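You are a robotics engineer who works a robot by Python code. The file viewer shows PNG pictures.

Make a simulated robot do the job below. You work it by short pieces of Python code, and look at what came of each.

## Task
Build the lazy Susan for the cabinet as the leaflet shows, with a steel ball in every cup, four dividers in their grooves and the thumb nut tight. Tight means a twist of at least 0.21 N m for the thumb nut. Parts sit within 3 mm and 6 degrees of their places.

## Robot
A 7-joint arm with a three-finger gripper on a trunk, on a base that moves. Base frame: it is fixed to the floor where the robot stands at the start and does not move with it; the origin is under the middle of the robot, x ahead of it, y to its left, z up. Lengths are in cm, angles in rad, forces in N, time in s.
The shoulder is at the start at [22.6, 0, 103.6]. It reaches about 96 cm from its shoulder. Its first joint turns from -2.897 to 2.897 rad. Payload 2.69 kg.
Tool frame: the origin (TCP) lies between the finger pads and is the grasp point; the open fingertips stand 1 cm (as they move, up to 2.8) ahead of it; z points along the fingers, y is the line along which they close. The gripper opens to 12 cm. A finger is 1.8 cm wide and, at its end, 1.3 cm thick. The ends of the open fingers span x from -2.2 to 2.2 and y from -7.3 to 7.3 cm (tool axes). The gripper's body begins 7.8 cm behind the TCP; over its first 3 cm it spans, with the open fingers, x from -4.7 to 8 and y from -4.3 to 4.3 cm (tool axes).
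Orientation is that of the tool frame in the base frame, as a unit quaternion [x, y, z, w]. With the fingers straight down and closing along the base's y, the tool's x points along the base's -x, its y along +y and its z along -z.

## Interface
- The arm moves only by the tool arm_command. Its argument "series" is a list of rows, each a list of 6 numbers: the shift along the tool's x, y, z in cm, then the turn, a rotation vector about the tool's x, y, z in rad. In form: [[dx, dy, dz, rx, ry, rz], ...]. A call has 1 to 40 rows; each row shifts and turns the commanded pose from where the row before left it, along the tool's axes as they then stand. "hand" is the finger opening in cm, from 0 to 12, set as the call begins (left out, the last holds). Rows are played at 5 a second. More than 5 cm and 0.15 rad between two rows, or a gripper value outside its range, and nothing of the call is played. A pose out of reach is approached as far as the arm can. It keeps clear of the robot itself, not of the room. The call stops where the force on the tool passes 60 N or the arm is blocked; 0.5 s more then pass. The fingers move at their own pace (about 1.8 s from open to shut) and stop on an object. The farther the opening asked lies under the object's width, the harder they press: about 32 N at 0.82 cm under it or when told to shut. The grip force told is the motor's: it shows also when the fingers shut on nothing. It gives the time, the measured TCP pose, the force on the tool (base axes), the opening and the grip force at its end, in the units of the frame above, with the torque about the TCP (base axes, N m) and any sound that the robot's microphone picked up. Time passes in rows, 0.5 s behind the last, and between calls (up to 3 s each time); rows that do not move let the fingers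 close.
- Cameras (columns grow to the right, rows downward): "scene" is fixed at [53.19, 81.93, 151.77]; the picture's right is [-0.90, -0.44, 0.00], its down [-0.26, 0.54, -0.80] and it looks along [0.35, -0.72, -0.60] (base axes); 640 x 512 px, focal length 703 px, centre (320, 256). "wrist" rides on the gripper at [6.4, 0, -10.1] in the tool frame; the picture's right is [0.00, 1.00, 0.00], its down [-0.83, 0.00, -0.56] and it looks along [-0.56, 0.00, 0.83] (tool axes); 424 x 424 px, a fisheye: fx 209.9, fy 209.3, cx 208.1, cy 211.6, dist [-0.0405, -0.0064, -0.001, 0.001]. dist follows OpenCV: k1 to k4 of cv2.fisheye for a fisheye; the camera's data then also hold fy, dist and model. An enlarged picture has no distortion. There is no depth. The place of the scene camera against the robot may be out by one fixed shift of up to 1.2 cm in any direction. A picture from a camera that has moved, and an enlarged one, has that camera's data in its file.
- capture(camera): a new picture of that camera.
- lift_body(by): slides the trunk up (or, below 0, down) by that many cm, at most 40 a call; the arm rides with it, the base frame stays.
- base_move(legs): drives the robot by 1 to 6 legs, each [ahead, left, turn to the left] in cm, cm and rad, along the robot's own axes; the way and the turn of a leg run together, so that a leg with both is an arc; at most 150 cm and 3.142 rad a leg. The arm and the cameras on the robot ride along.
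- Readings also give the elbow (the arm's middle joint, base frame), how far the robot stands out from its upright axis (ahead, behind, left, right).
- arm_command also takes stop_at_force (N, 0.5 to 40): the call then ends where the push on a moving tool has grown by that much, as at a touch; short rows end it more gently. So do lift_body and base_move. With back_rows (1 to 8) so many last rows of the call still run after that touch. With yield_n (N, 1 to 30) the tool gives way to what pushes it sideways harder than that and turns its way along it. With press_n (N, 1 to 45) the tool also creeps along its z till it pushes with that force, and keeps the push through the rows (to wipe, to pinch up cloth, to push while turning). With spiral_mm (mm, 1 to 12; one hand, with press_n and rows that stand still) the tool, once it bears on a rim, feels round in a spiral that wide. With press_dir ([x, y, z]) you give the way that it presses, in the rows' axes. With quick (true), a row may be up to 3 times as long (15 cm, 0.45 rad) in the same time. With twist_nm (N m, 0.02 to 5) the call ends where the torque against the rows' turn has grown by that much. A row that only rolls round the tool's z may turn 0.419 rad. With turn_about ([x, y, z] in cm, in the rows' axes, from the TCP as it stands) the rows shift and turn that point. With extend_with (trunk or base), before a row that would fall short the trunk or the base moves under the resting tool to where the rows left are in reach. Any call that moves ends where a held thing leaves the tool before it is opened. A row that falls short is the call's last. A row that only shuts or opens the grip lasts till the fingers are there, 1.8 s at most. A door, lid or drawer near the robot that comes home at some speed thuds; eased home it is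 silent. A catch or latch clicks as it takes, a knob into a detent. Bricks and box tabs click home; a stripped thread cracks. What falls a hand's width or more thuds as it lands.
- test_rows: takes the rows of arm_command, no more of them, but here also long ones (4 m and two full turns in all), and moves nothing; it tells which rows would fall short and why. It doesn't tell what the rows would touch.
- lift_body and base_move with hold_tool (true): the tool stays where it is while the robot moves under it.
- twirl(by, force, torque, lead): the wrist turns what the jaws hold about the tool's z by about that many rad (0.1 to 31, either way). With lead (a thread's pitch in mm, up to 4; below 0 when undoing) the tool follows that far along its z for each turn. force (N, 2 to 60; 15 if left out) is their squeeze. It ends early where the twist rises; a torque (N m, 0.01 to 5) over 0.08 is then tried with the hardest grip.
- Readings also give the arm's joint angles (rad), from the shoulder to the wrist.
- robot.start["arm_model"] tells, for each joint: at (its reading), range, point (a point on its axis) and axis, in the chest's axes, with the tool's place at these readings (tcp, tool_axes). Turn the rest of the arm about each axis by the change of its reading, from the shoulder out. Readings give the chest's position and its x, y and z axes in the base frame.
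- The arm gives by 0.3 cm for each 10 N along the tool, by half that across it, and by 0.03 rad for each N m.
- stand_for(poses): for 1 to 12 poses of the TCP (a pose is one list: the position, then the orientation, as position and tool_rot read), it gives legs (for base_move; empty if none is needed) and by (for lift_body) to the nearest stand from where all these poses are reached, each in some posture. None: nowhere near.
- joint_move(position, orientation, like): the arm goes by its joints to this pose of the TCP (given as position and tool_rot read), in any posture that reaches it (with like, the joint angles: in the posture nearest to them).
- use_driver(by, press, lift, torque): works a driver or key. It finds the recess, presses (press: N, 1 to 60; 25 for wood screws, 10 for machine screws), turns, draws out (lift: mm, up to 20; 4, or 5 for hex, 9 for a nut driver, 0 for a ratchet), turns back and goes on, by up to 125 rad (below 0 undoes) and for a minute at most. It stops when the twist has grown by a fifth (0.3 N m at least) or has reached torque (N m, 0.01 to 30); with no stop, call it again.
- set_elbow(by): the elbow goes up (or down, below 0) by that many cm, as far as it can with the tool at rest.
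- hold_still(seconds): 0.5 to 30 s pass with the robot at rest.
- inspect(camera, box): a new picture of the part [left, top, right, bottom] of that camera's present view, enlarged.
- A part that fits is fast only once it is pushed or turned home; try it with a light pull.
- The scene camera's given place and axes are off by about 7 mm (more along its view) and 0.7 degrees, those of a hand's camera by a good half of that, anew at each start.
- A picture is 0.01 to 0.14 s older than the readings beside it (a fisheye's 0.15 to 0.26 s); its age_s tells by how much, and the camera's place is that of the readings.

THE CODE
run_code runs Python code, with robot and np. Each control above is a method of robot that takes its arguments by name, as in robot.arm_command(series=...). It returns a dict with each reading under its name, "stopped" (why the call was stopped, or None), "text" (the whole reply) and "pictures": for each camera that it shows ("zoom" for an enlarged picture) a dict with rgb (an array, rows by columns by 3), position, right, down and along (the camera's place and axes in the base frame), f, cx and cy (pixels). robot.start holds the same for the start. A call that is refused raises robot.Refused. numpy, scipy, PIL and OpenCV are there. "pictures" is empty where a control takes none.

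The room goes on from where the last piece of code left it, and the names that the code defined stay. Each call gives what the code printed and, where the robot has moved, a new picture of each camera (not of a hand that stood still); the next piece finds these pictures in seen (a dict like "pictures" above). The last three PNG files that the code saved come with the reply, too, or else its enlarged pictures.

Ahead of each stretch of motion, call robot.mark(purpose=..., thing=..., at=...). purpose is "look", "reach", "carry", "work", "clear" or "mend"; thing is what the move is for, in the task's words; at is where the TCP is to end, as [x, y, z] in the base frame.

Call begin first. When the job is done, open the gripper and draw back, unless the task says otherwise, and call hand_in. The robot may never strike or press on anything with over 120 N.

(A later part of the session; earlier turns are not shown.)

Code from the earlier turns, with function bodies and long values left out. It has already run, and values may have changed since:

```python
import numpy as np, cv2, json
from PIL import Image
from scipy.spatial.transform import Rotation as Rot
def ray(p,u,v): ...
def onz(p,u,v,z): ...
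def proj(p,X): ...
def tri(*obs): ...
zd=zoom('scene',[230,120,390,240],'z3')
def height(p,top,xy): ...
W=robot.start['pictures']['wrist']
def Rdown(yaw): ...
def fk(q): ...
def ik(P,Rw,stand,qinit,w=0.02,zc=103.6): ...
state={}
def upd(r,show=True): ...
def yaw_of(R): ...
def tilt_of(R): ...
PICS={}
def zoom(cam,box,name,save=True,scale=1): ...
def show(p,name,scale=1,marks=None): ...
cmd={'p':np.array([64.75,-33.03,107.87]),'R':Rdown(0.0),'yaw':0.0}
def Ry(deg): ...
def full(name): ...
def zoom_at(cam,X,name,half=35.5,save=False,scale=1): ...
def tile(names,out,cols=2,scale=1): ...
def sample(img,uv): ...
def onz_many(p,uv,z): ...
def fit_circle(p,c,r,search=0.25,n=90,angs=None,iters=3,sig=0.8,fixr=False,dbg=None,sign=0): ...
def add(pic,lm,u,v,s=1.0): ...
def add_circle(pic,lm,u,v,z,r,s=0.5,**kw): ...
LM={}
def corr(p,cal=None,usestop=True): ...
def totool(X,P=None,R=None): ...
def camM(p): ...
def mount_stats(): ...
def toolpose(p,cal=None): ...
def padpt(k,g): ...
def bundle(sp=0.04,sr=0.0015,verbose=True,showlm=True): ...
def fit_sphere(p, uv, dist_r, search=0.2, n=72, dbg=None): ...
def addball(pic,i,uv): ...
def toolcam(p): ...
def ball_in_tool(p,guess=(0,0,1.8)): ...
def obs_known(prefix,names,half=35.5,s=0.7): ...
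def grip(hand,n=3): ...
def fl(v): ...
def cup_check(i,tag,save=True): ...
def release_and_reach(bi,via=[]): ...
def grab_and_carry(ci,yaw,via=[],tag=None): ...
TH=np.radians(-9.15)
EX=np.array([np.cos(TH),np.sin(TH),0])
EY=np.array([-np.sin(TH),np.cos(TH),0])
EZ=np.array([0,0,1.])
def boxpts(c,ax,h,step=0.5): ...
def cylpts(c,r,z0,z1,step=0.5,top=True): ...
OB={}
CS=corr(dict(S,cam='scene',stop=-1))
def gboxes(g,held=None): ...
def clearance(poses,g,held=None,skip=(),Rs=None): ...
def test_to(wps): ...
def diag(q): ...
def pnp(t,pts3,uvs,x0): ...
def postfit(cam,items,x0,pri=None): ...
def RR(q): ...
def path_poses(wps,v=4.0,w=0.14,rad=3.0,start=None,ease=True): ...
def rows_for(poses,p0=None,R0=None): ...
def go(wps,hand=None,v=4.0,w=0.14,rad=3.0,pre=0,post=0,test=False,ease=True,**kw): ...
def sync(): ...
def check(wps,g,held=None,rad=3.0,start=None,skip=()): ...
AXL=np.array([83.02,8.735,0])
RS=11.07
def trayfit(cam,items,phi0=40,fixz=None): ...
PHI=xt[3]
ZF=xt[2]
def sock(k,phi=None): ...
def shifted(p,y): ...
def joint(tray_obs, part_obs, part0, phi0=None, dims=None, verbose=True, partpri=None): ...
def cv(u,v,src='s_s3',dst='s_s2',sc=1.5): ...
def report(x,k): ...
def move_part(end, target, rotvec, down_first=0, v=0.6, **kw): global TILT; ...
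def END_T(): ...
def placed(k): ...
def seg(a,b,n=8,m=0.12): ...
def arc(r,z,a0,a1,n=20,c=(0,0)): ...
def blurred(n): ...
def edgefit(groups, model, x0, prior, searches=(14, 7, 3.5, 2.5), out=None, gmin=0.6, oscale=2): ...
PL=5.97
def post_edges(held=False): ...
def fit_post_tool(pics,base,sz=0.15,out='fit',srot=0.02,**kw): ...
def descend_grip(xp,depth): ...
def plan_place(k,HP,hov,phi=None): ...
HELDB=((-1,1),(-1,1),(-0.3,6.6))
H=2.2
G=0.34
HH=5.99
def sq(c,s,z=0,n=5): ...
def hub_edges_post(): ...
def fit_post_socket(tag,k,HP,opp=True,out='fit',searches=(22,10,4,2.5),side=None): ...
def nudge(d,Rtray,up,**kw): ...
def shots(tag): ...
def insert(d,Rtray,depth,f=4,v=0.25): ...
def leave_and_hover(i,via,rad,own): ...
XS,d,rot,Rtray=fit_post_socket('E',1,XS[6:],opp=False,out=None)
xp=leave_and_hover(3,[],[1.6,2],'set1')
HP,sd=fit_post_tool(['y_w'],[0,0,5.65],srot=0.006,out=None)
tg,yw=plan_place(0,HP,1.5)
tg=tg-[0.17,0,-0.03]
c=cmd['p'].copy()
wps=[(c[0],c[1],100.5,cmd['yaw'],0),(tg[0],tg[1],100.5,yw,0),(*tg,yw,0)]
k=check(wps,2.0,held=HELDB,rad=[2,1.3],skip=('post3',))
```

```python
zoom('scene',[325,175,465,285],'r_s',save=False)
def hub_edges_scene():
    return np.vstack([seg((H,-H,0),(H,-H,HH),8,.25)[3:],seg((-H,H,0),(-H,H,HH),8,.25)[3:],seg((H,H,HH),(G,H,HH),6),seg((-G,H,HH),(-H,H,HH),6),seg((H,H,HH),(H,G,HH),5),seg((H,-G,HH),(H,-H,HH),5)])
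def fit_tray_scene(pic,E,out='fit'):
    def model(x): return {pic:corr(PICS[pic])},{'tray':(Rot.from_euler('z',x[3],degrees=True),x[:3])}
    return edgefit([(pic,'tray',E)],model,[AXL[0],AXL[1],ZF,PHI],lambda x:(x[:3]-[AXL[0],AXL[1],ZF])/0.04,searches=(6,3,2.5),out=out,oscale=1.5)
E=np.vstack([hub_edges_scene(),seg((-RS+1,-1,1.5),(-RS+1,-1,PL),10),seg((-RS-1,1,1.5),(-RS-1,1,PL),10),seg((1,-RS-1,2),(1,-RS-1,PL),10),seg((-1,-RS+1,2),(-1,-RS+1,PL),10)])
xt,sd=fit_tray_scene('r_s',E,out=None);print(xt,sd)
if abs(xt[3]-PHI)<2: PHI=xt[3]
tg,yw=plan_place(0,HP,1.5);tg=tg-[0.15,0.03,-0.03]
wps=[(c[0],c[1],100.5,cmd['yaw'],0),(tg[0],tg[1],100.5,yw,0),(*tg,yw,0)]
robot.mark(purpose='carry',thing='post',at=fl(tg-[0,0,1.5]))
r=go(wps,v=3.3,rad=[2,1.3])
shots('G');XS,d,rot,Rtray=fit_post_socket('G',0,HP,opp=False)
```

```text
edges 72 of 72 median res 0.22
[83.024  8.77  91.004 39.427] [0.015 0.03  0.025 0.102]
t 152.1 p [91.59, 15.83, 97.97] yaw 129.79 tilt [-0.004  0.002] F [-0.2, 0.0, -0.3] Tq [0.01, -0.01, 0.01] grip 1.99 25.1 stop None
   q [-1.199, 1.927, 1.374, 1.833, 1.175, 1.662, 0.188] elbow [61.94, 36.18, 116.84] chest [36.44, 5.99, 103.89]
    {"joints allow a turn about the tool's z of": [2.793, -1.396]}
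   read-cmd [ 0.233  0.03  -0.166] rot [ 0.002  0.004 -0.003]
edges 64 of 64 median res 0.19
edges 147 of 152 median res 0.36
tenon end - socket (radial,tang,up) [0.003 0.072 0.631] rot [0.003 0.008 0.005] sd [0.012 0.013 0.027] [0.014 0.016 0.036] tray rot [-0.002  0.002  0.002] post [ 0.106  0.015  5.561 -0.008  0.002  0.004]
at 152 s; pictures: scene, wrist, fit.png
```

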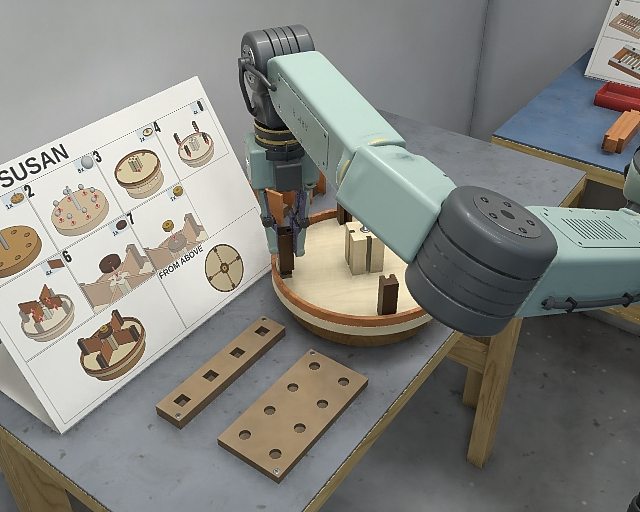

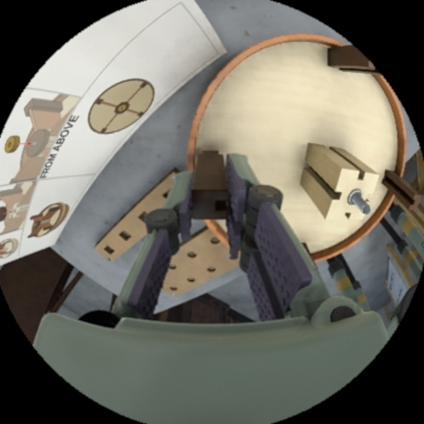

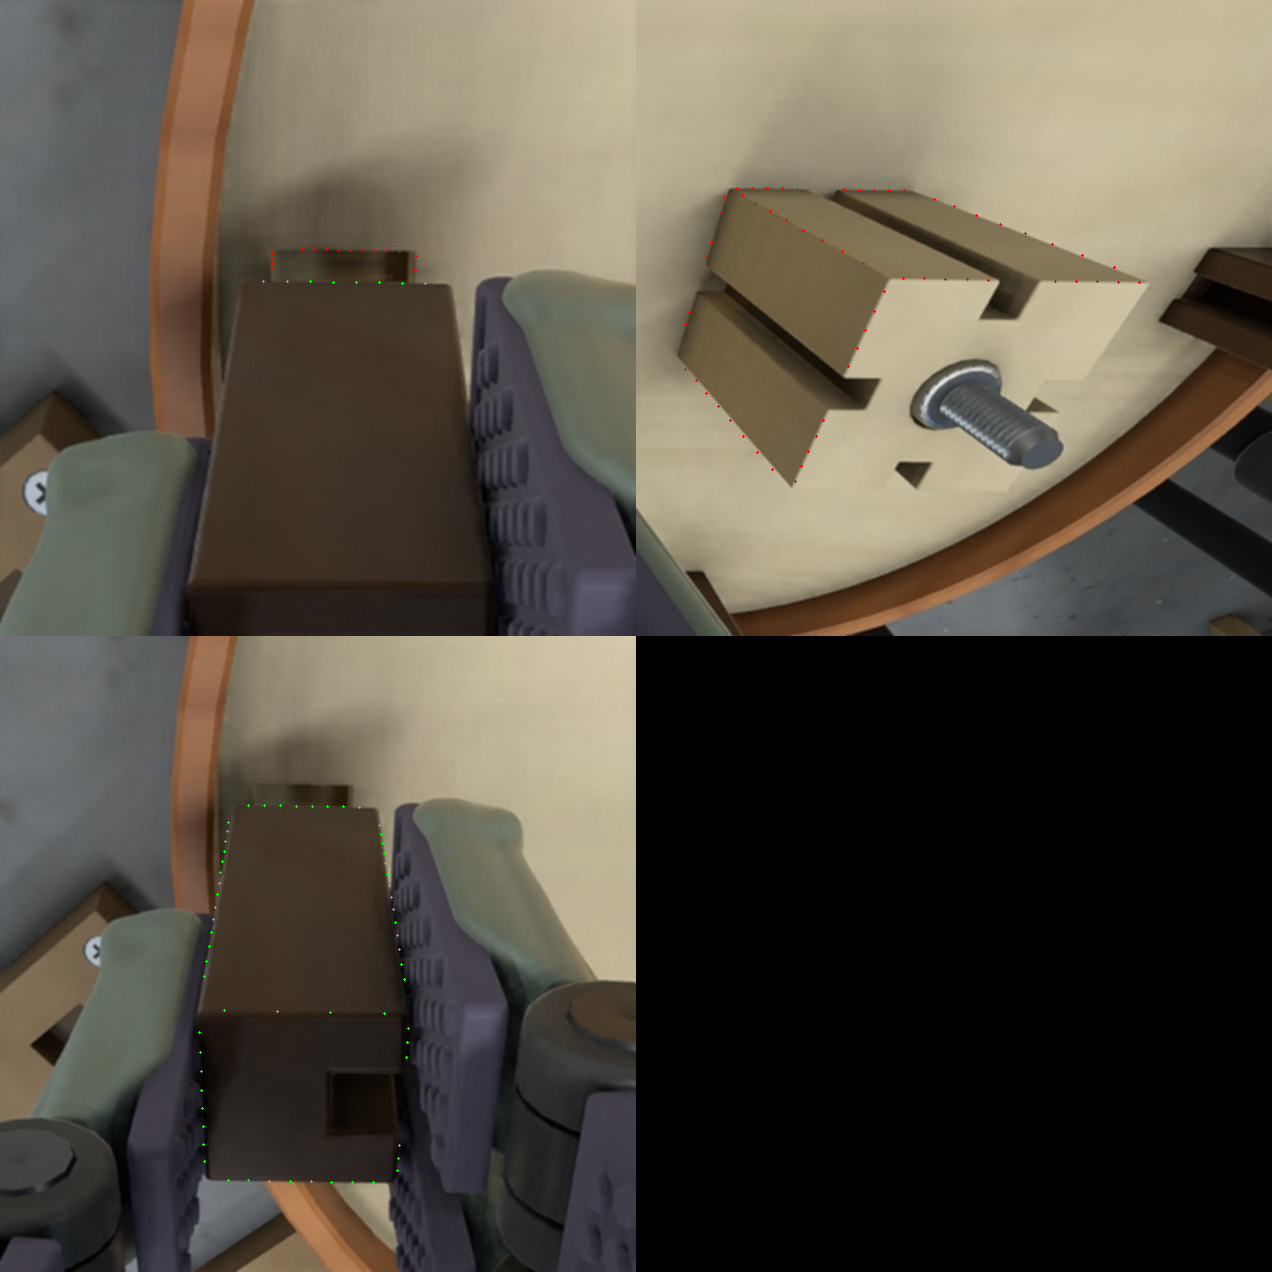

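```python
robot.mark(purpose='work',thing='post',at=fl(cmd['p']-[0,0,1.55]))
r=insert(d-[0,0.015,0],Rtray,0.95,v=0.3)
zoom_at('scene',sock(0)+[0,0,2],'H_s',half=30,save=True)
```

```text
t 154.6 p [91.58, 15.79, 96.55] yaw 129.79 tilt [-0.002  0.001] F [-0.4, -0.4, -0.1] Tq [0.01, 0.02, -0.01] grip 1.99 25.5 stop stopped in row 9: the force on the tool changed by as much as was asked; the commanded pose now lies on the row's line, as far along as the tool got
   q [-1.201, 1.911, 1.395, 1.855, 1.196, 1.639, 0.178] elbow [62.05, 36.1, 116.51] chest [36.43, 5.98, 103.89]
    {"joints allow a turn about the tool's z of": [2.793, -1.396], 'stopped in row 9': "the force on the tool changed by as much as was asked; the commanded pose now lies on the row's line, as far along as the tool got"}
sank 1.4200000000000017 needed 1.5814741746013579
at 155 s; pictures: scene, wrist, H_s.png
```

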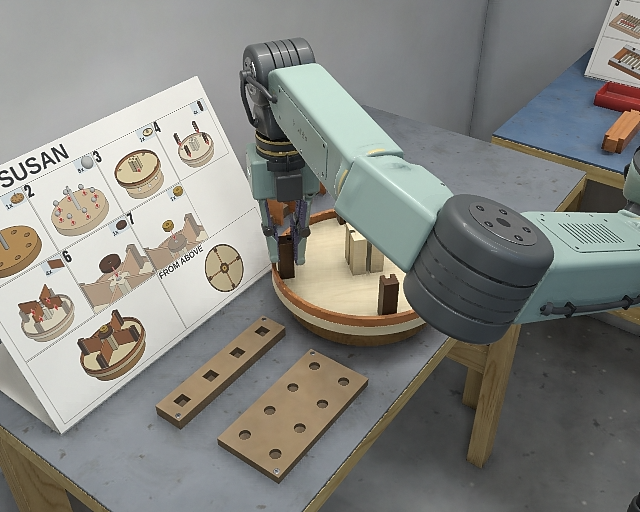

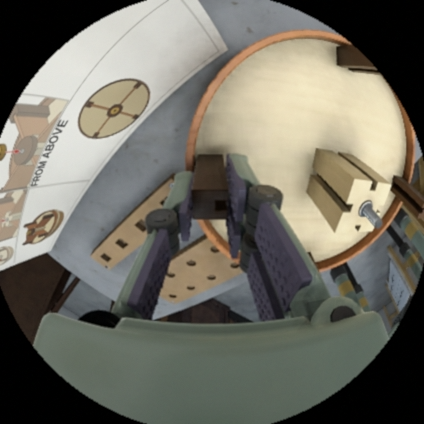

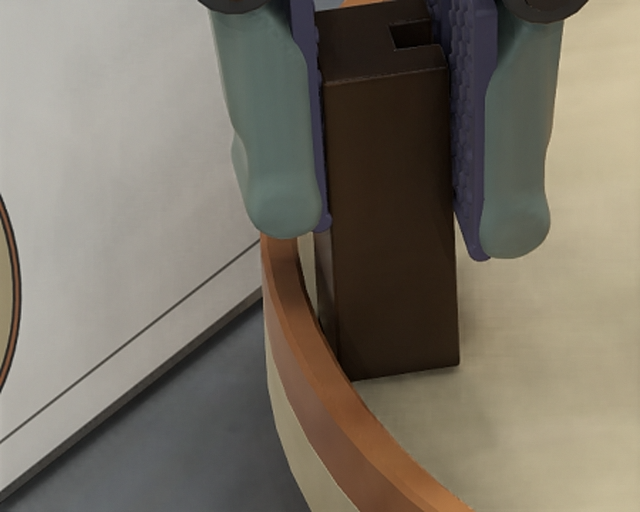

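```python
placed(0);del OB['post3']
def tb(X): X=np.array(X)-AXL;return np.round([X@EX,X@EY,X[2]],2)
W0=corr(dict(W,cam='wrist',stop=0))
print('floor/wall',[tb(onz(W0,u/2.5,v/2.5,0)) for u,v in [(432,513),(478,519),(560,536),(700,558)]])
print('table back edge',[tb(onz(CS,u,v,85.42)) for u,v in [(363,105),(300,140),(250,182)]],[tb(onz(corr(PICS['a_far']),u/2,v/2,85.42)) for u,v in [(10,444),(390,481)]])
cd=corr(zd);ca=corr(PICS['a_far']);ci=corr(PICS['i_div'])
for n,o in [('near top',[(cd,381.5,196),(ca,507/2,424/2),(ci,299,187)]),('far top',[(cd,215,137),(ca,430/2,530/2),(ci,144,167)]),('near bot',[(cd,381,313),(ca,464/2,313/2),(ci,347,128)])]:
    X_,e=tri(*o);print(n,X_,tb(X_),e)
print('nut',tb(LM['nut']),'cap',tb(LM['cap']))
w=robot.capture(camera='wrist')['pictures']['wrist']
Image.fromarray(PICS['b_full']['rgb']).resize((1060,1060),Image.LANCZOS).save('t1.png')
show(PICS['i_div'],'t2',2)
```

```text
floor/wall [array([ 37.33, -66.34,   0.  ]), array([ 37.19, -53.79,   0.  ]), array([ 38.98, -30.9 ,   0.  ]), array([39.89, 12.13,  0.  ])]
table back edge [array([ 35.62, -54.55,  85.42]), array([ 36.79, -33.21,  85.42]), array([ 34.18, -14.73,  85.42])] [array([ 35.57, -38.35,  85.42]), array([ 35.5 , -16.59,  85.42])]
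near top [ 99.881 -12.973  91.738] [ 20.1  -18.75  91.74] [0.06, 0.03, 0.07]
far top [108.872 -14.407  91.679] [ 29.2  -18.74  91.68] [0.07, 0.1, 0.07]
near bot [ 99.927 -12.953  85.947] [ 20.14 -18.72  85.95] [0.04, 0.07, 0.07]
nut [ 30.6  -24.14  87.05] cap [ 24.29 -35.65  86.45]
at 155 s; pictures: t1.png, t2.png
```

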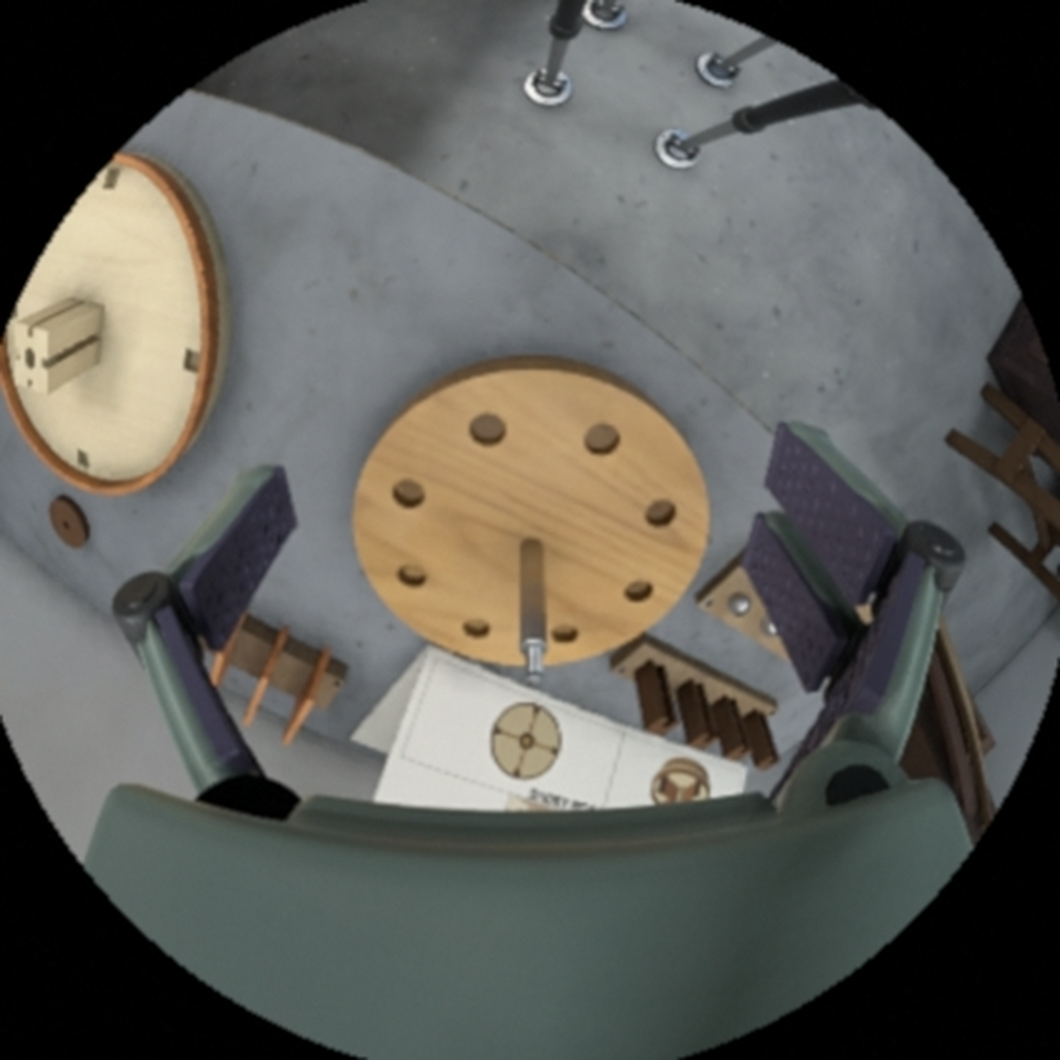

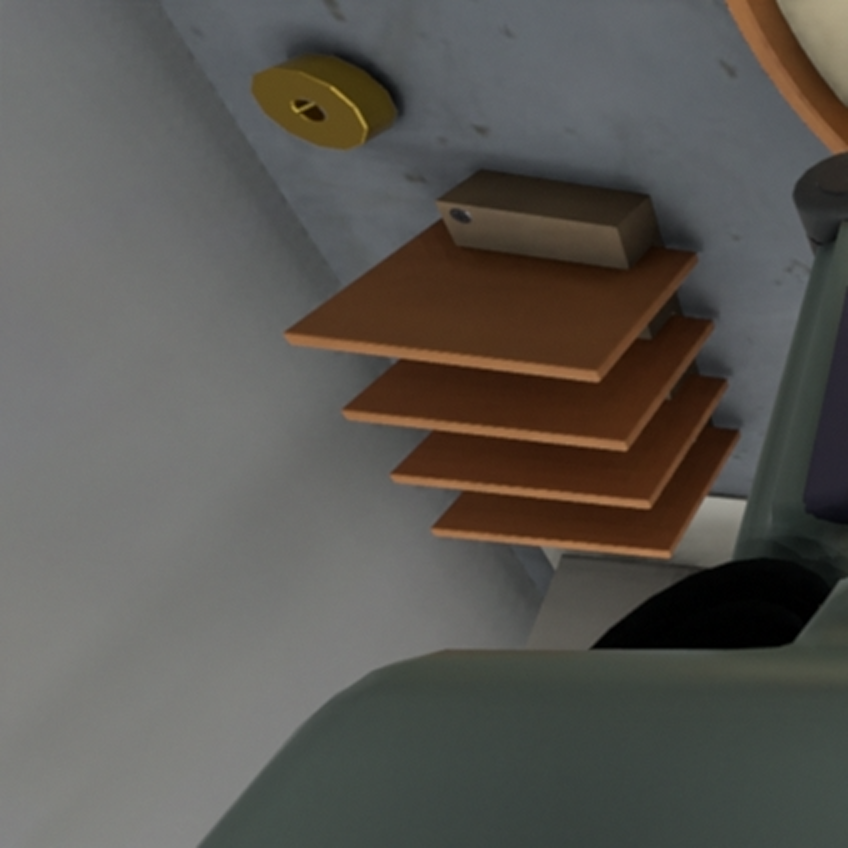

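```python
YD=np.degrees(TH)
DIV=[AXL+EX*24.65+EY*(-18.74+4*i)+[0,0,91.72] for i in range(4)]
for i in range(4): OB['div%d'%i]=boxpts(DIV[i]-[0,0,2.9],[EX,EY,EZ],np.array([4.55,0.3,2.9]))
OB['wall']=np.array([AXL+EX*37.0+EY*y+[0,0,z] for y in np.arange(-50,15,1.0) for z in np.arange(85,135,1.0)])
c=cmd['p'].copy();P=DIV[3]-[0.15,0.03,0]
wps=[(c[0],c[1],102.3,cmd['yaw'],0),(95,0,102.3,60,0),(P[0],P[1],99,YD,0),(P[0],P[1],95.4,YD,0)]
k=check(wps,3.0,rad=[1.6,5,2]);go(wps,rad=[1.6,5,2],test=True)
q,e,pts=ik([P[0],P[1],91.4],Ry(YD),(24,5.9,0),np.array(state['r']['joint angles']),zc=103.9);print(q,e,pts[3])
```

```text
clear {'leaflet': (0.9, [105.8, -1.8, 98.3, -7.3, 0.0]), 'div2': (1.4, [106.1, -1.9, 95.4, -9.2, 0.0]), 'div3': (1.7, [106.1, -1.9, 95.4, -9.2, 0.0]), 'tray': (2.9, [91.4, 15.8, 97.5, 129.9, 0.0]), 'set3': (2.6, [95.9, 1.0, 102.0, 58.3, 0.0]), 'set0': (0.3, [91.4, 15.8, 97.5, 129.9, 0.0])}
22 rows every row is in reach
[-0.546  1.751  1.505  1.328  1.411  1.677  2.505] 6.111251627258552e-05 [ 78.661  21.264 110.579]
at 155 s; pictures: scene, wrist
```

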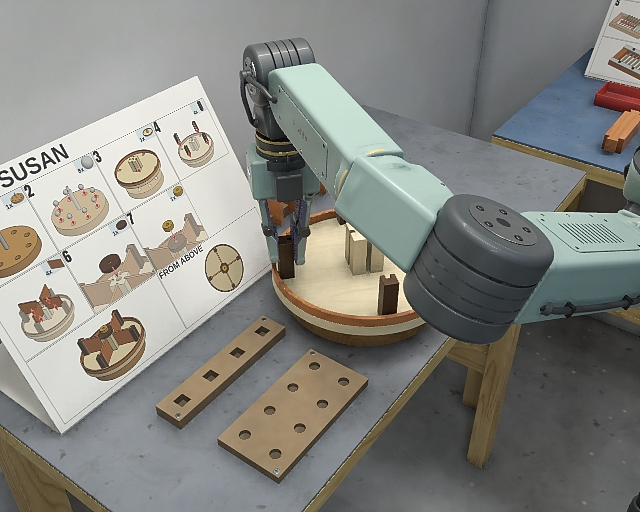

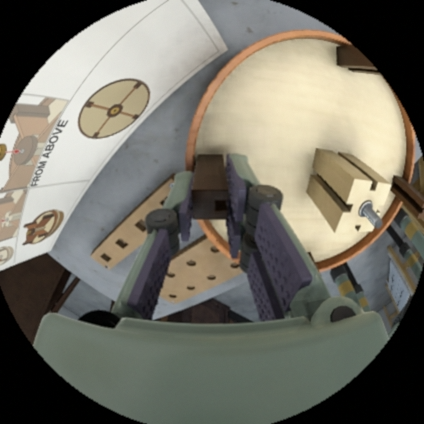

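```python
P=DIV[0]-[0.15,0.03,0]
wps=[(c[0],c[1],102.3,cmd['yaw'],0),(95,-2,102.3,65,0),(P[0],P[1],99,YD,0),(P[0],P[1],95.4,YD,0)]
k=check(wps,3.0,rad=[1.6,5,2]);go(wps,rad=[1.6,5,2],test=True)
assert min(v[0] for n,v in k.items() if n!='set0')>=1.2
robot.mark(purpose='clear',thing='post',at=fl([c[0],c[1],102.3]));grip(3.2,2)
robot.mark(purpose='reach',thing='divider',at=fl([P[0],P[1],91.4]))
r=go(wps,v=3.5,rad=[1.6,5,2])
zoom('wrist',[150,100,270,220],'I_w',scale=2)
zoom('scene',[255,160,465,328],'I_s',scale=1.5)
```

```text
clear {'div0': (1.7, [104.2, -13.7, 95.4, -9.2, 0.0]), 'div1': (1.5, [104.2, -13.7, 95.4, -9.2, 0.0]), 'tray': (2.9, [91.4, 15.8, 97.5, 129.9, 0.0]), 'set3': (2.7, [94.7, 0.3, 102.2, 72.6, 0.0]), 'set0': (0.3, [91.4, 15.8, 97.5, 129.9, 0.0])}
22 rows every row is in reach
t 155.6 p [91.66, 15.86, 96.81] yaw 129.69 tilt [-0.001  0.003] F [-0.8, -0.1, 0.0] Tq [0.0, 0.0, 0.01] grip 3.19 0.0 stop None
   q [-1.199, 1.913, 1.391, 1.852, 1.194, 1.641, 0.18] elbow [61.84, 36.08, 116.59] chest [36.44, 5.98, 103.89]
    {'mean force': [0.23, 0.15, -0.41], "joints allow a turn about the tool's z of": [2.793, -1.396]}
t 160.4 p [104.36, -13.78, 95.51] yaw -9.29 tilt [0.003 0.006] F [0.9, 0.3, 0.2] Tq [-0.01, -0.01, -0.03] grip 3.19 0.1 stop None
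   q [-0.298, 1.766, 1.422, 1.227, 1.44, 1.777, 2.344] elbow [81.59, 13.08, 111.2] chest [36.44, 5.98, 103.89]
    {"joints allow a turn about the tool's z of": [0.524, -5.411]}
   read-cmd [ 0.134 -0.064  0.11 ] rot [ 0.006 -0.002 -0.002]
at 160 s; pictures: scene, wrist, I_w.png, I_s.png
```

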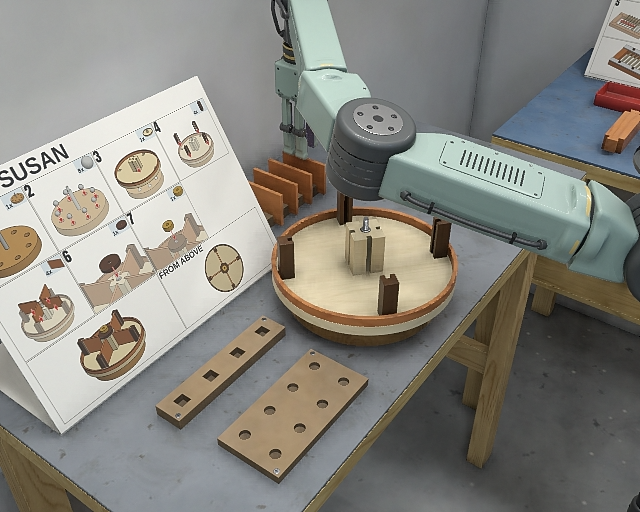

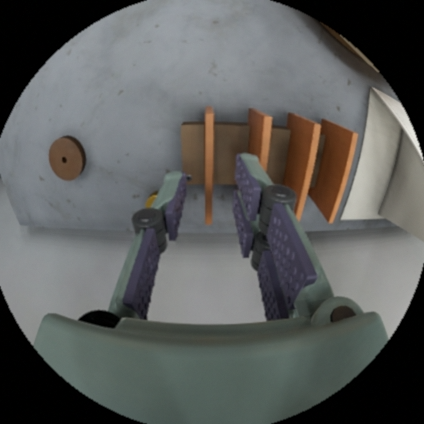

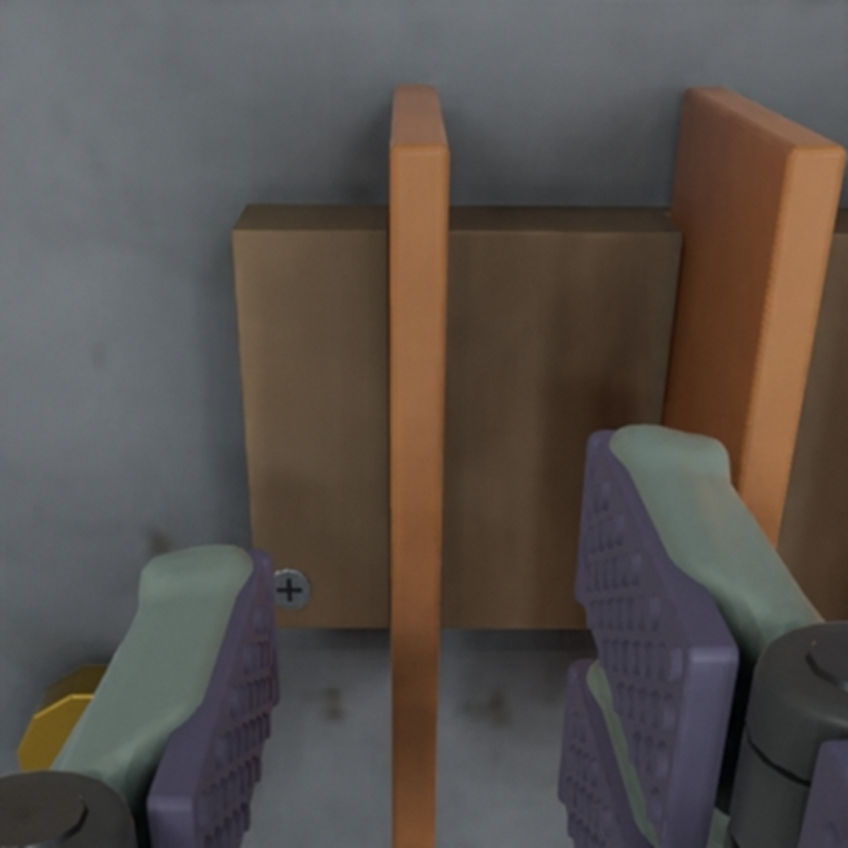

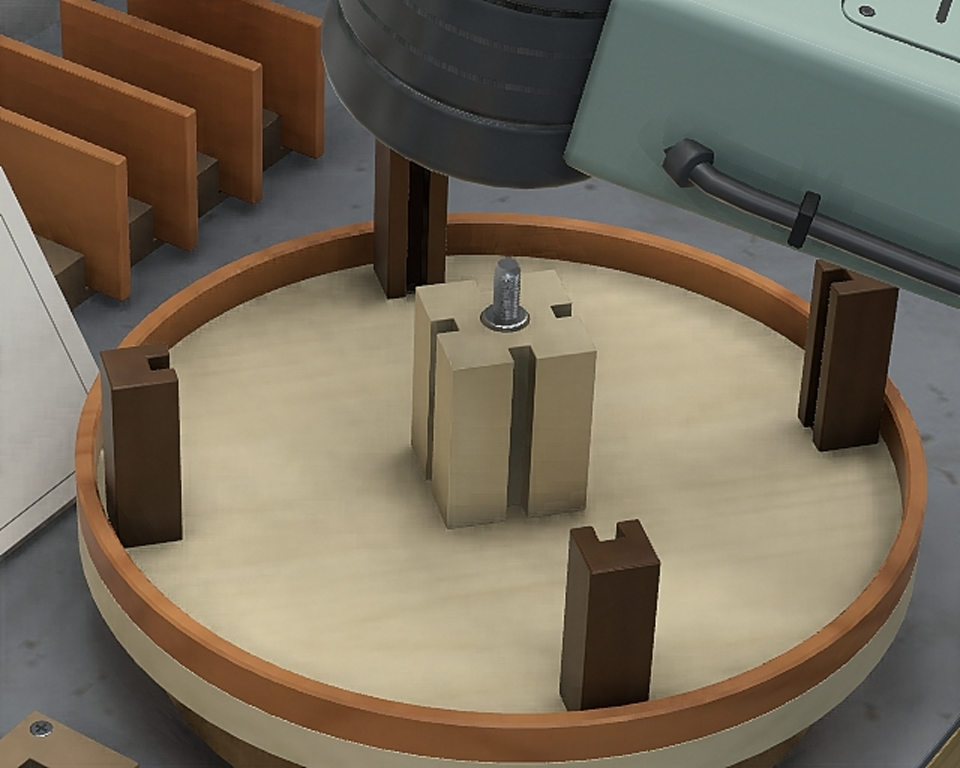

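```python
zoom('wrist',[172,95,243,166],'I_a',save=False);zoom('wrist',[172,165,243,236],'I_b',save=False)
zoom('wrist',[35,120,110,195],'I_cap',save=False);zoom('wrist',[330,70,424,250],'I_leaf',save=False)
DL=9.1;DH=5.8;DT=0.3
RD0=Rot.from_matrix(np.diag([1.,-1,-1]))
def div_edges(L=DL,x0=None,x1=None,bottom=True,far=True):
    a=L/2;x0=-a if x0 is None else x0;x1=a if x1 is None else x1
    e=[seg((x1,-DT,DH),(x0,-DT,DH),24,0.04),seg((x1,DT,DH),(x0,DT,DH),24,0.04),seg((a,-DT,0),(a,-DT,DH),8),seg((a,DT,0),(a,DT,DH),8),seg((a,-DT,DH),(a,DT,DH),5,.25)]
    if bottom: e.append(seg((a,-DT,0),(a,DT,0),5,.25))
    if far: e.append(seg((-a,-DT,DH),(-a,DT,DH),5,.25))
    return np.vstack(e)
def fit_div_tool(pics,base,sz=0.12,out='fit',srot=(0.02,0.004),E=None,rot0=(0,0,0),**kw):
    def model(x): return {n:toolcam(PICS[n]) for n in pics},{'p':(Rot.from_rotvec(x[3:6])*RD0,x[:3])}
    x0=np.r_[base,rot0];E=div_edges() if E is None else E
    return edgefit([(n,'p',E) for n in pics],model,x0,lambda x:np.r_[(x[:3]-x0[:3])/[0.5,0.5,sz],(x[3:5]-x0[3:5])/srot,x[5]/0.05],out=out,oscale=1.5,**kw)
lev=(state['R'].inv()*Ry(yaw_of(state['R']))).as_rotvec();print(lev)
xp,sd=fit_div_tool(['I_a','I_b'],totool(DIV[0]-[0,0,DH]),rot0=lev*[1,1,0]);print(xp,sd,totool(DIV[0]-[0,0,DH]))
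tile(['I_cap','I_leaf'],'t1',scale=1.5)
```

```text
[0.006 0.002 0.   ]
edges 79 of 158 median res 0.53
[ 0.065 -0.138  9.612  0.008  0.004 -0.001] [0.019 0.021 0.027 0.004 0.003 0.001] [0.013 0.036 9.59 ]
at 160 s; pictures: fit.png, t1.png
```

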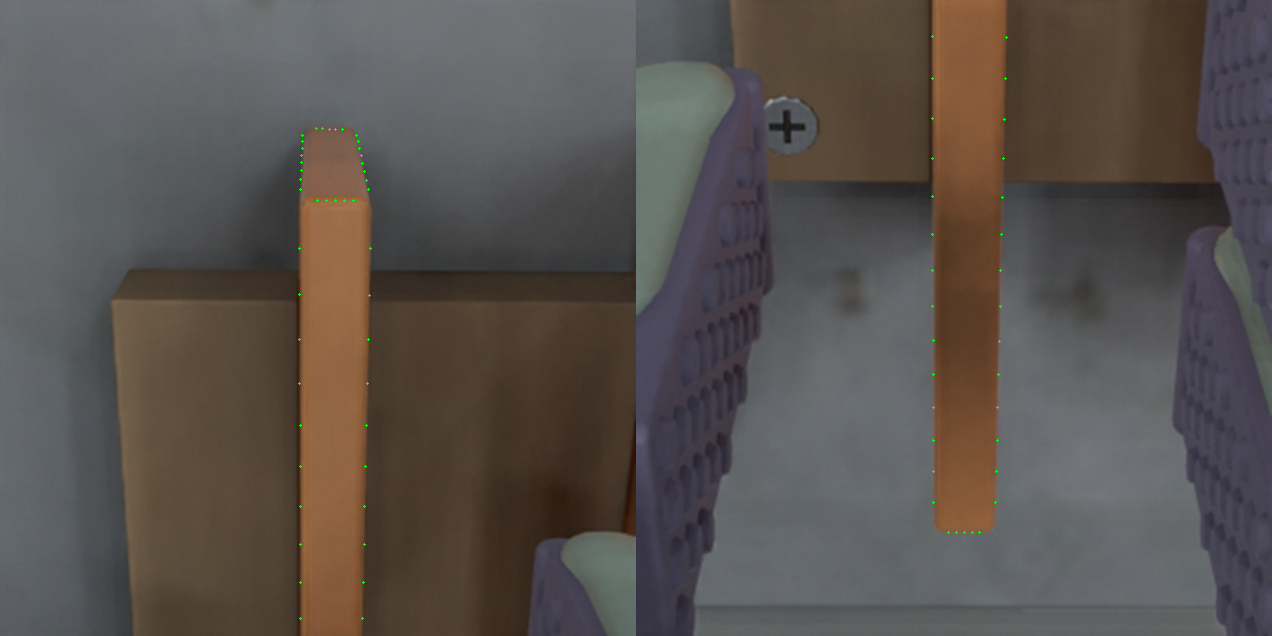

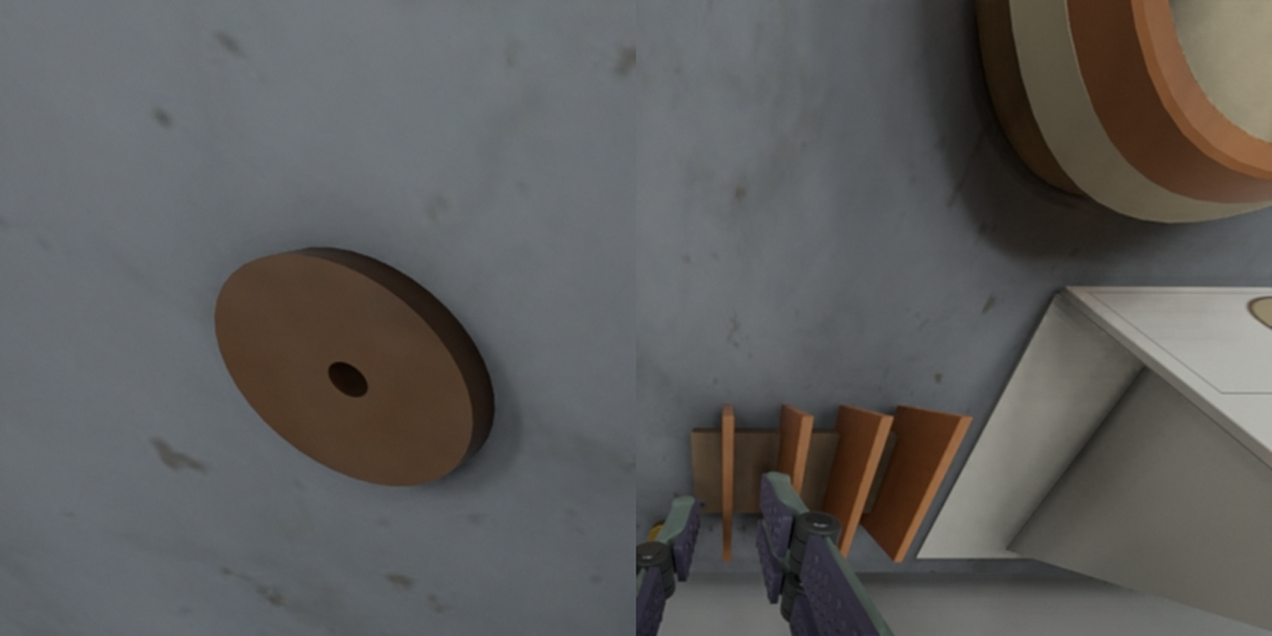

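```python
add_circle('I_cap','cap',232,253,86.5,0.44,search=0.2,s=1.0)
cl=corr(PICS['I_leaf']);print('leaflet foot',tb(tri((cl,287.3,191.3),(CS,285,262))[0]))
n_=np.cross(ray(CS,285,262)[1],ray(CS,198,75)[1]);o,dd=ray(cl,424,301);print('leaflet edge',tb(o+dd*np.dot(CS['position']-o,n_)/np.dot(dd,n_)))
def descend_grip_div(xp,depth):
    y_top=xp[1]+4.5*xp[3]
    m=cmd['p']+cmd['R'].apply([xp[0]*0.8,y_top,0]);y=cmd['yaw']-np.degrees(xp[5])*0.7
    go([(m[0],m[1],m[2]-1.5,y,0),(m[0],m[1],m[2]-depth,y,0)],v=1.8,rad=1,hand=1.9)
    return grip(0.0,3)
r=descend_grip_div(xp,4.15)
zoom('wrist',[172,95,243,166],'J_a',save=False);zoom('wrist',[172,190,243,261],'J_b',save=False)
tile(['J_a','J_b'],'t1',scale=1.5)
```

```text
I_cap cap [101.111 -29.953  86.5  ] 0.42 0.006
leaflet foot [14.16  0.55 85.48]
leaflet edge [20.6   0.21 96.68]
t 161.8 p [104.11, -13.81, 91.39] yaw -9.18 tilt [0.003 0.006] F [0.3, 0.4, 0.5] Tq [-0.01, -0.01, 0.0] grip 1.92 0.1 stop None
   q [-0.316, 1.712, 1.457, 1.283, 1.473, 1.721, 2.32] elbow [81.57, 13.88, 109.17] chest [36.43, 5.99, 103.89]
    {"joints allow a turn about the tool's z of": [0.524, -5.411]}
   read-cmd [-0.048 -0.002  0.14 ] rot [ 0.006 -0.002 -0.001]
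t 163.1 p [104.34, -13.89, 91.41] yaw -9.29 tilt [0.004 0.006] F [-1.4, 0.0, 0.3] Tq [0.04, -0.02, -0.01] grip 0.59 31.1 stop None
   q [-0.314, 1.712, 1.459, 1.278, 1.473, 1.721, 2.321] elbow [81.58, 13.33, 109.39] chest [36.44, 5.99, 103.89]
    {'mean force': [0.16, 0.22, 0.12], "joints allow a turn about the tool's z of": [0.524, -5.411]}
at 163 s; pictures: scene, wrist, t1.png
```

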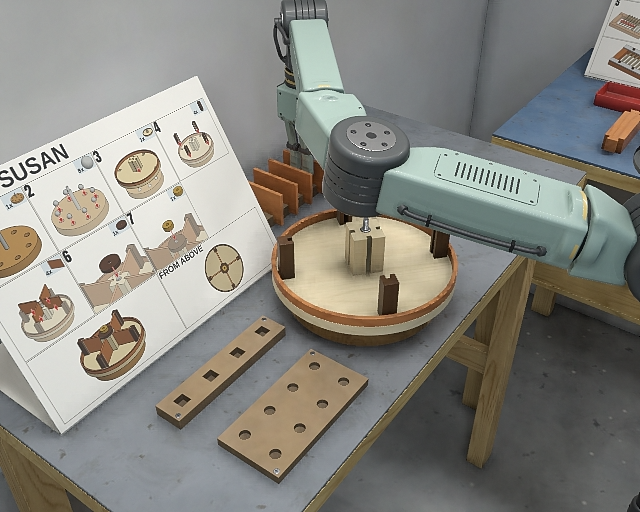

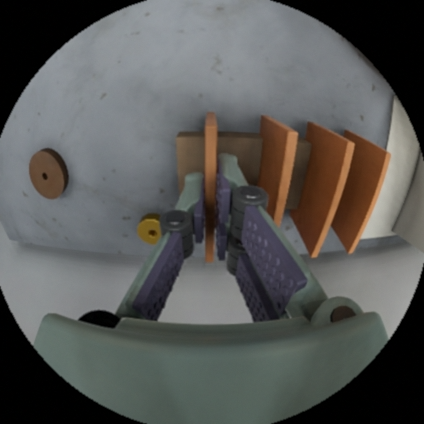

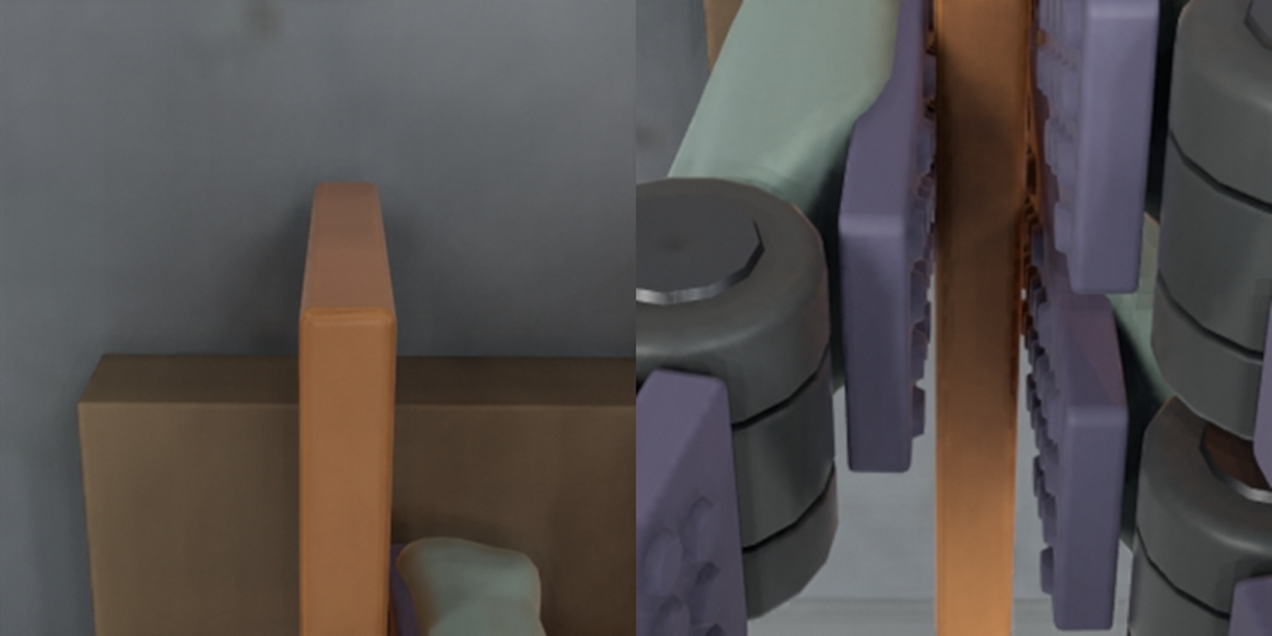

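```python
zoom('wrist',[172,205,243,276],'J_b',save=False);zoom('wrist',[115,192,186,263],'J_nut',scale=1.5)
def div_edges_held():
    a=DL/2
    return np.vstack([seg((a,-DT,DH),(2.3,-DT,DH),8,0.08),seg((a,DT,DH),(2.3,DT,DH),8,0.08),seg((-a,-DT,DH),(-2.6,-DT,DH),8,0.08),seg((-a,DT,DH),(-2.6,DT,DH),8,0.08),
        seg((a,-DT,0),(a,-DT,DH),10),seg((a,DT,0),(a,DT,DH),10),seg((a,-DT,DH),(a,DT,DH),5,.25),seg((a,-DT,0),(a,DT,0),5,.25),seg((-a,-DT,DH),(-a,DT,DH),5,.25)])
lev=(state['R'].inv()*Ry(yaw_of(state['R']))).as_rotvec()
HD,sd=fit_div_tool(['J_a','J_b'],[0,0,5.46],rot0=lev*[0,1,0],E=div_edges_held());print(HD,sd,lev)
RDV=6.135
def slot(k,phi=None):
    a=np.radians((PHI if phi is None else phi)+90*k);return np.array([AXL[0]+RDV*np.cos(a),AXL[1]+RDV*np.sin(a),ZF])
zoom('scene',[265,175,465,335],'r_s',save=False)
E=np.vstack([hub_edges_scene(),seg((RS-1,1,0.3),(RS-1,1,PL),10),seg((1,RS-1,0.5),(1,RS-1,PL),10),seg((-1,RS+1,1.5),(-1,RS+1,PL),10)])
xt,sd=fit_tray_scene('r_s',E,out=None);print(xt,sd)
if abs(xt[3]-PHI)<2: PHI=xt[3]
HELDD=((-4.6,4.6),(-0.3,0.3),(-0.4,5.5))
def plan_div(k,inside,HD,hov=6.55):
    yw=PHI+90*k+(0 if inside else 180)+np.degrees(HD[5]);yw=(yw+70)%360-70
    return slot(k)-Ry(yw).apply(HD[:3])+[0,0,hov],yw
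tg,yw=plan_div(0,True,HD);tg=tg-[0.15,0.03,-0.03];c=cmd['p'].copy()
wps=[(c[0],c[1],99,cmd['yaw'],0),(97,-3,105,15,0),(tg[0],tg[1],105,yw,0),(*tg,yw,0)]
k=check(wps,0.6,held=HELDD,rad=[2.5,5,1.3],skip=('div0',));go(wps,rad=[2.5,5,1.3],test=True);print(tg,yw)
P=slot(3);print(test_to([(c[0],c[1],104,-9),(P[0],P[1],104,-50.6),(P[0],P[1],96.4,-50.6)]))
```

```text
edges 65 of 134 median res 0.80
[-0.028  0.013  5.395 -0.007  0.004 -0.002] [0.02  0.014 0.021 0.002 0.003 0.001] [0.006 0.003 0.   ]
edges 62 of 62 median res 0.38
[83.024  8.761 91.008 39.45 ] [0.02  0.031 0.027 0.129]
clear {'axle': (0.6, [87.6, 12.6, 104.0, 39.3, 0.0]), 'div1': (2.2, [104.2, -13.8, 94.2, -9.1, 0.0]), 'hub': (0.6, [87.6, 12.6, 103.0, 39.3, 0.0]), 'set3': (2.4, [94.9, 0.5, 105.0, 20.4, 0.0]), 'set0': (0.5, [87.6, 12.6, 103.0, 39.3, 0.0])}
13 rows every row is in reach
[ 87.594  12.576 103.009] 39.345757000093926
every row is in reach
at 163 s; pictures: scene, wrist, J_nut.png, fit.png
```

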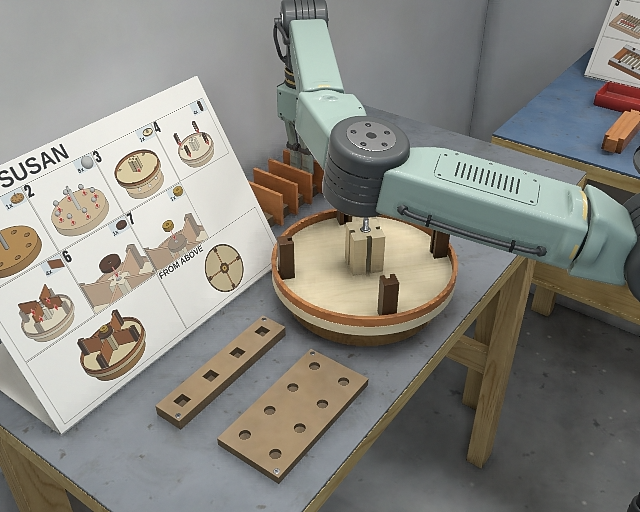

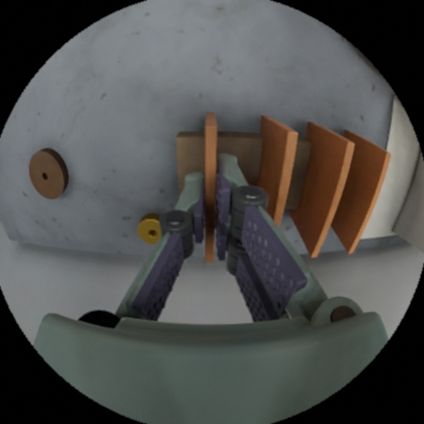

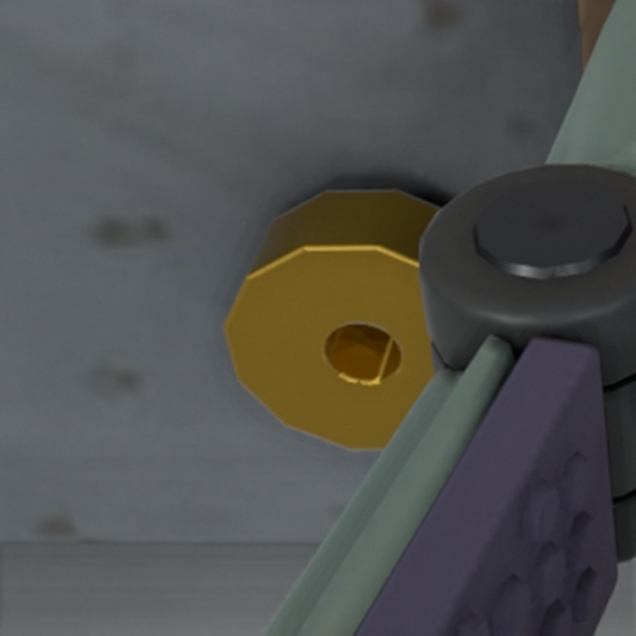

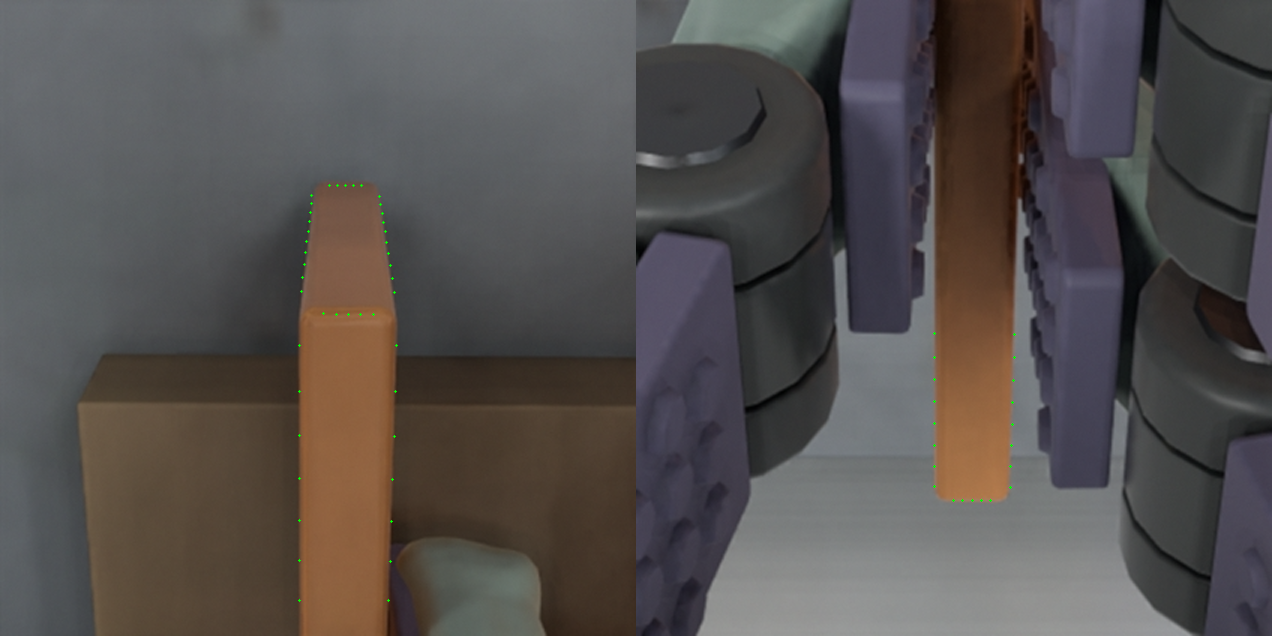

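```python
del OB['div0']
robot.mark(purpose='carry',thing='divider',at=fl(tg-[0,0,6.55]))
r=go(wps,v=3.2,rad=[2.5,5,1.3])
def dshots(tag):
    zoom('wrist',[165,58,255,148],tag+'a',save=False);zoom('wrist',[172,205,243,276],tag+'b',save=False)
dshots('K');tile(['Ka','Kb'],'t1',scale=1.5)
zoom('scene',[268,170,398,274],'K_s',scale=2)
```

```text
t 166.5 p [87.69, 12.52, 103.15] yaw 39.26 tilt [-0.001  0.002] F [-0.4, -0.3, 0.6] Tq [0.03, 0.04, 0.01] grip 0.59 31.0 stop None
   q [-1.18, 1.876, 1.162, 1.901, 1.136, 1.834, 1.609] elbow [62.12, 36.21, 115.84] chest [36.5, 5.9, 103.71]
    {"joints allow a turn about the tool's z of": [1.396, -1.222]}
   read-cmd [ 0.096 -0.056  0.141] rot [ 0.002  0.001 -0.001]
at 167 s; pictures: scene, wrist, t1.png, K_s.png
```

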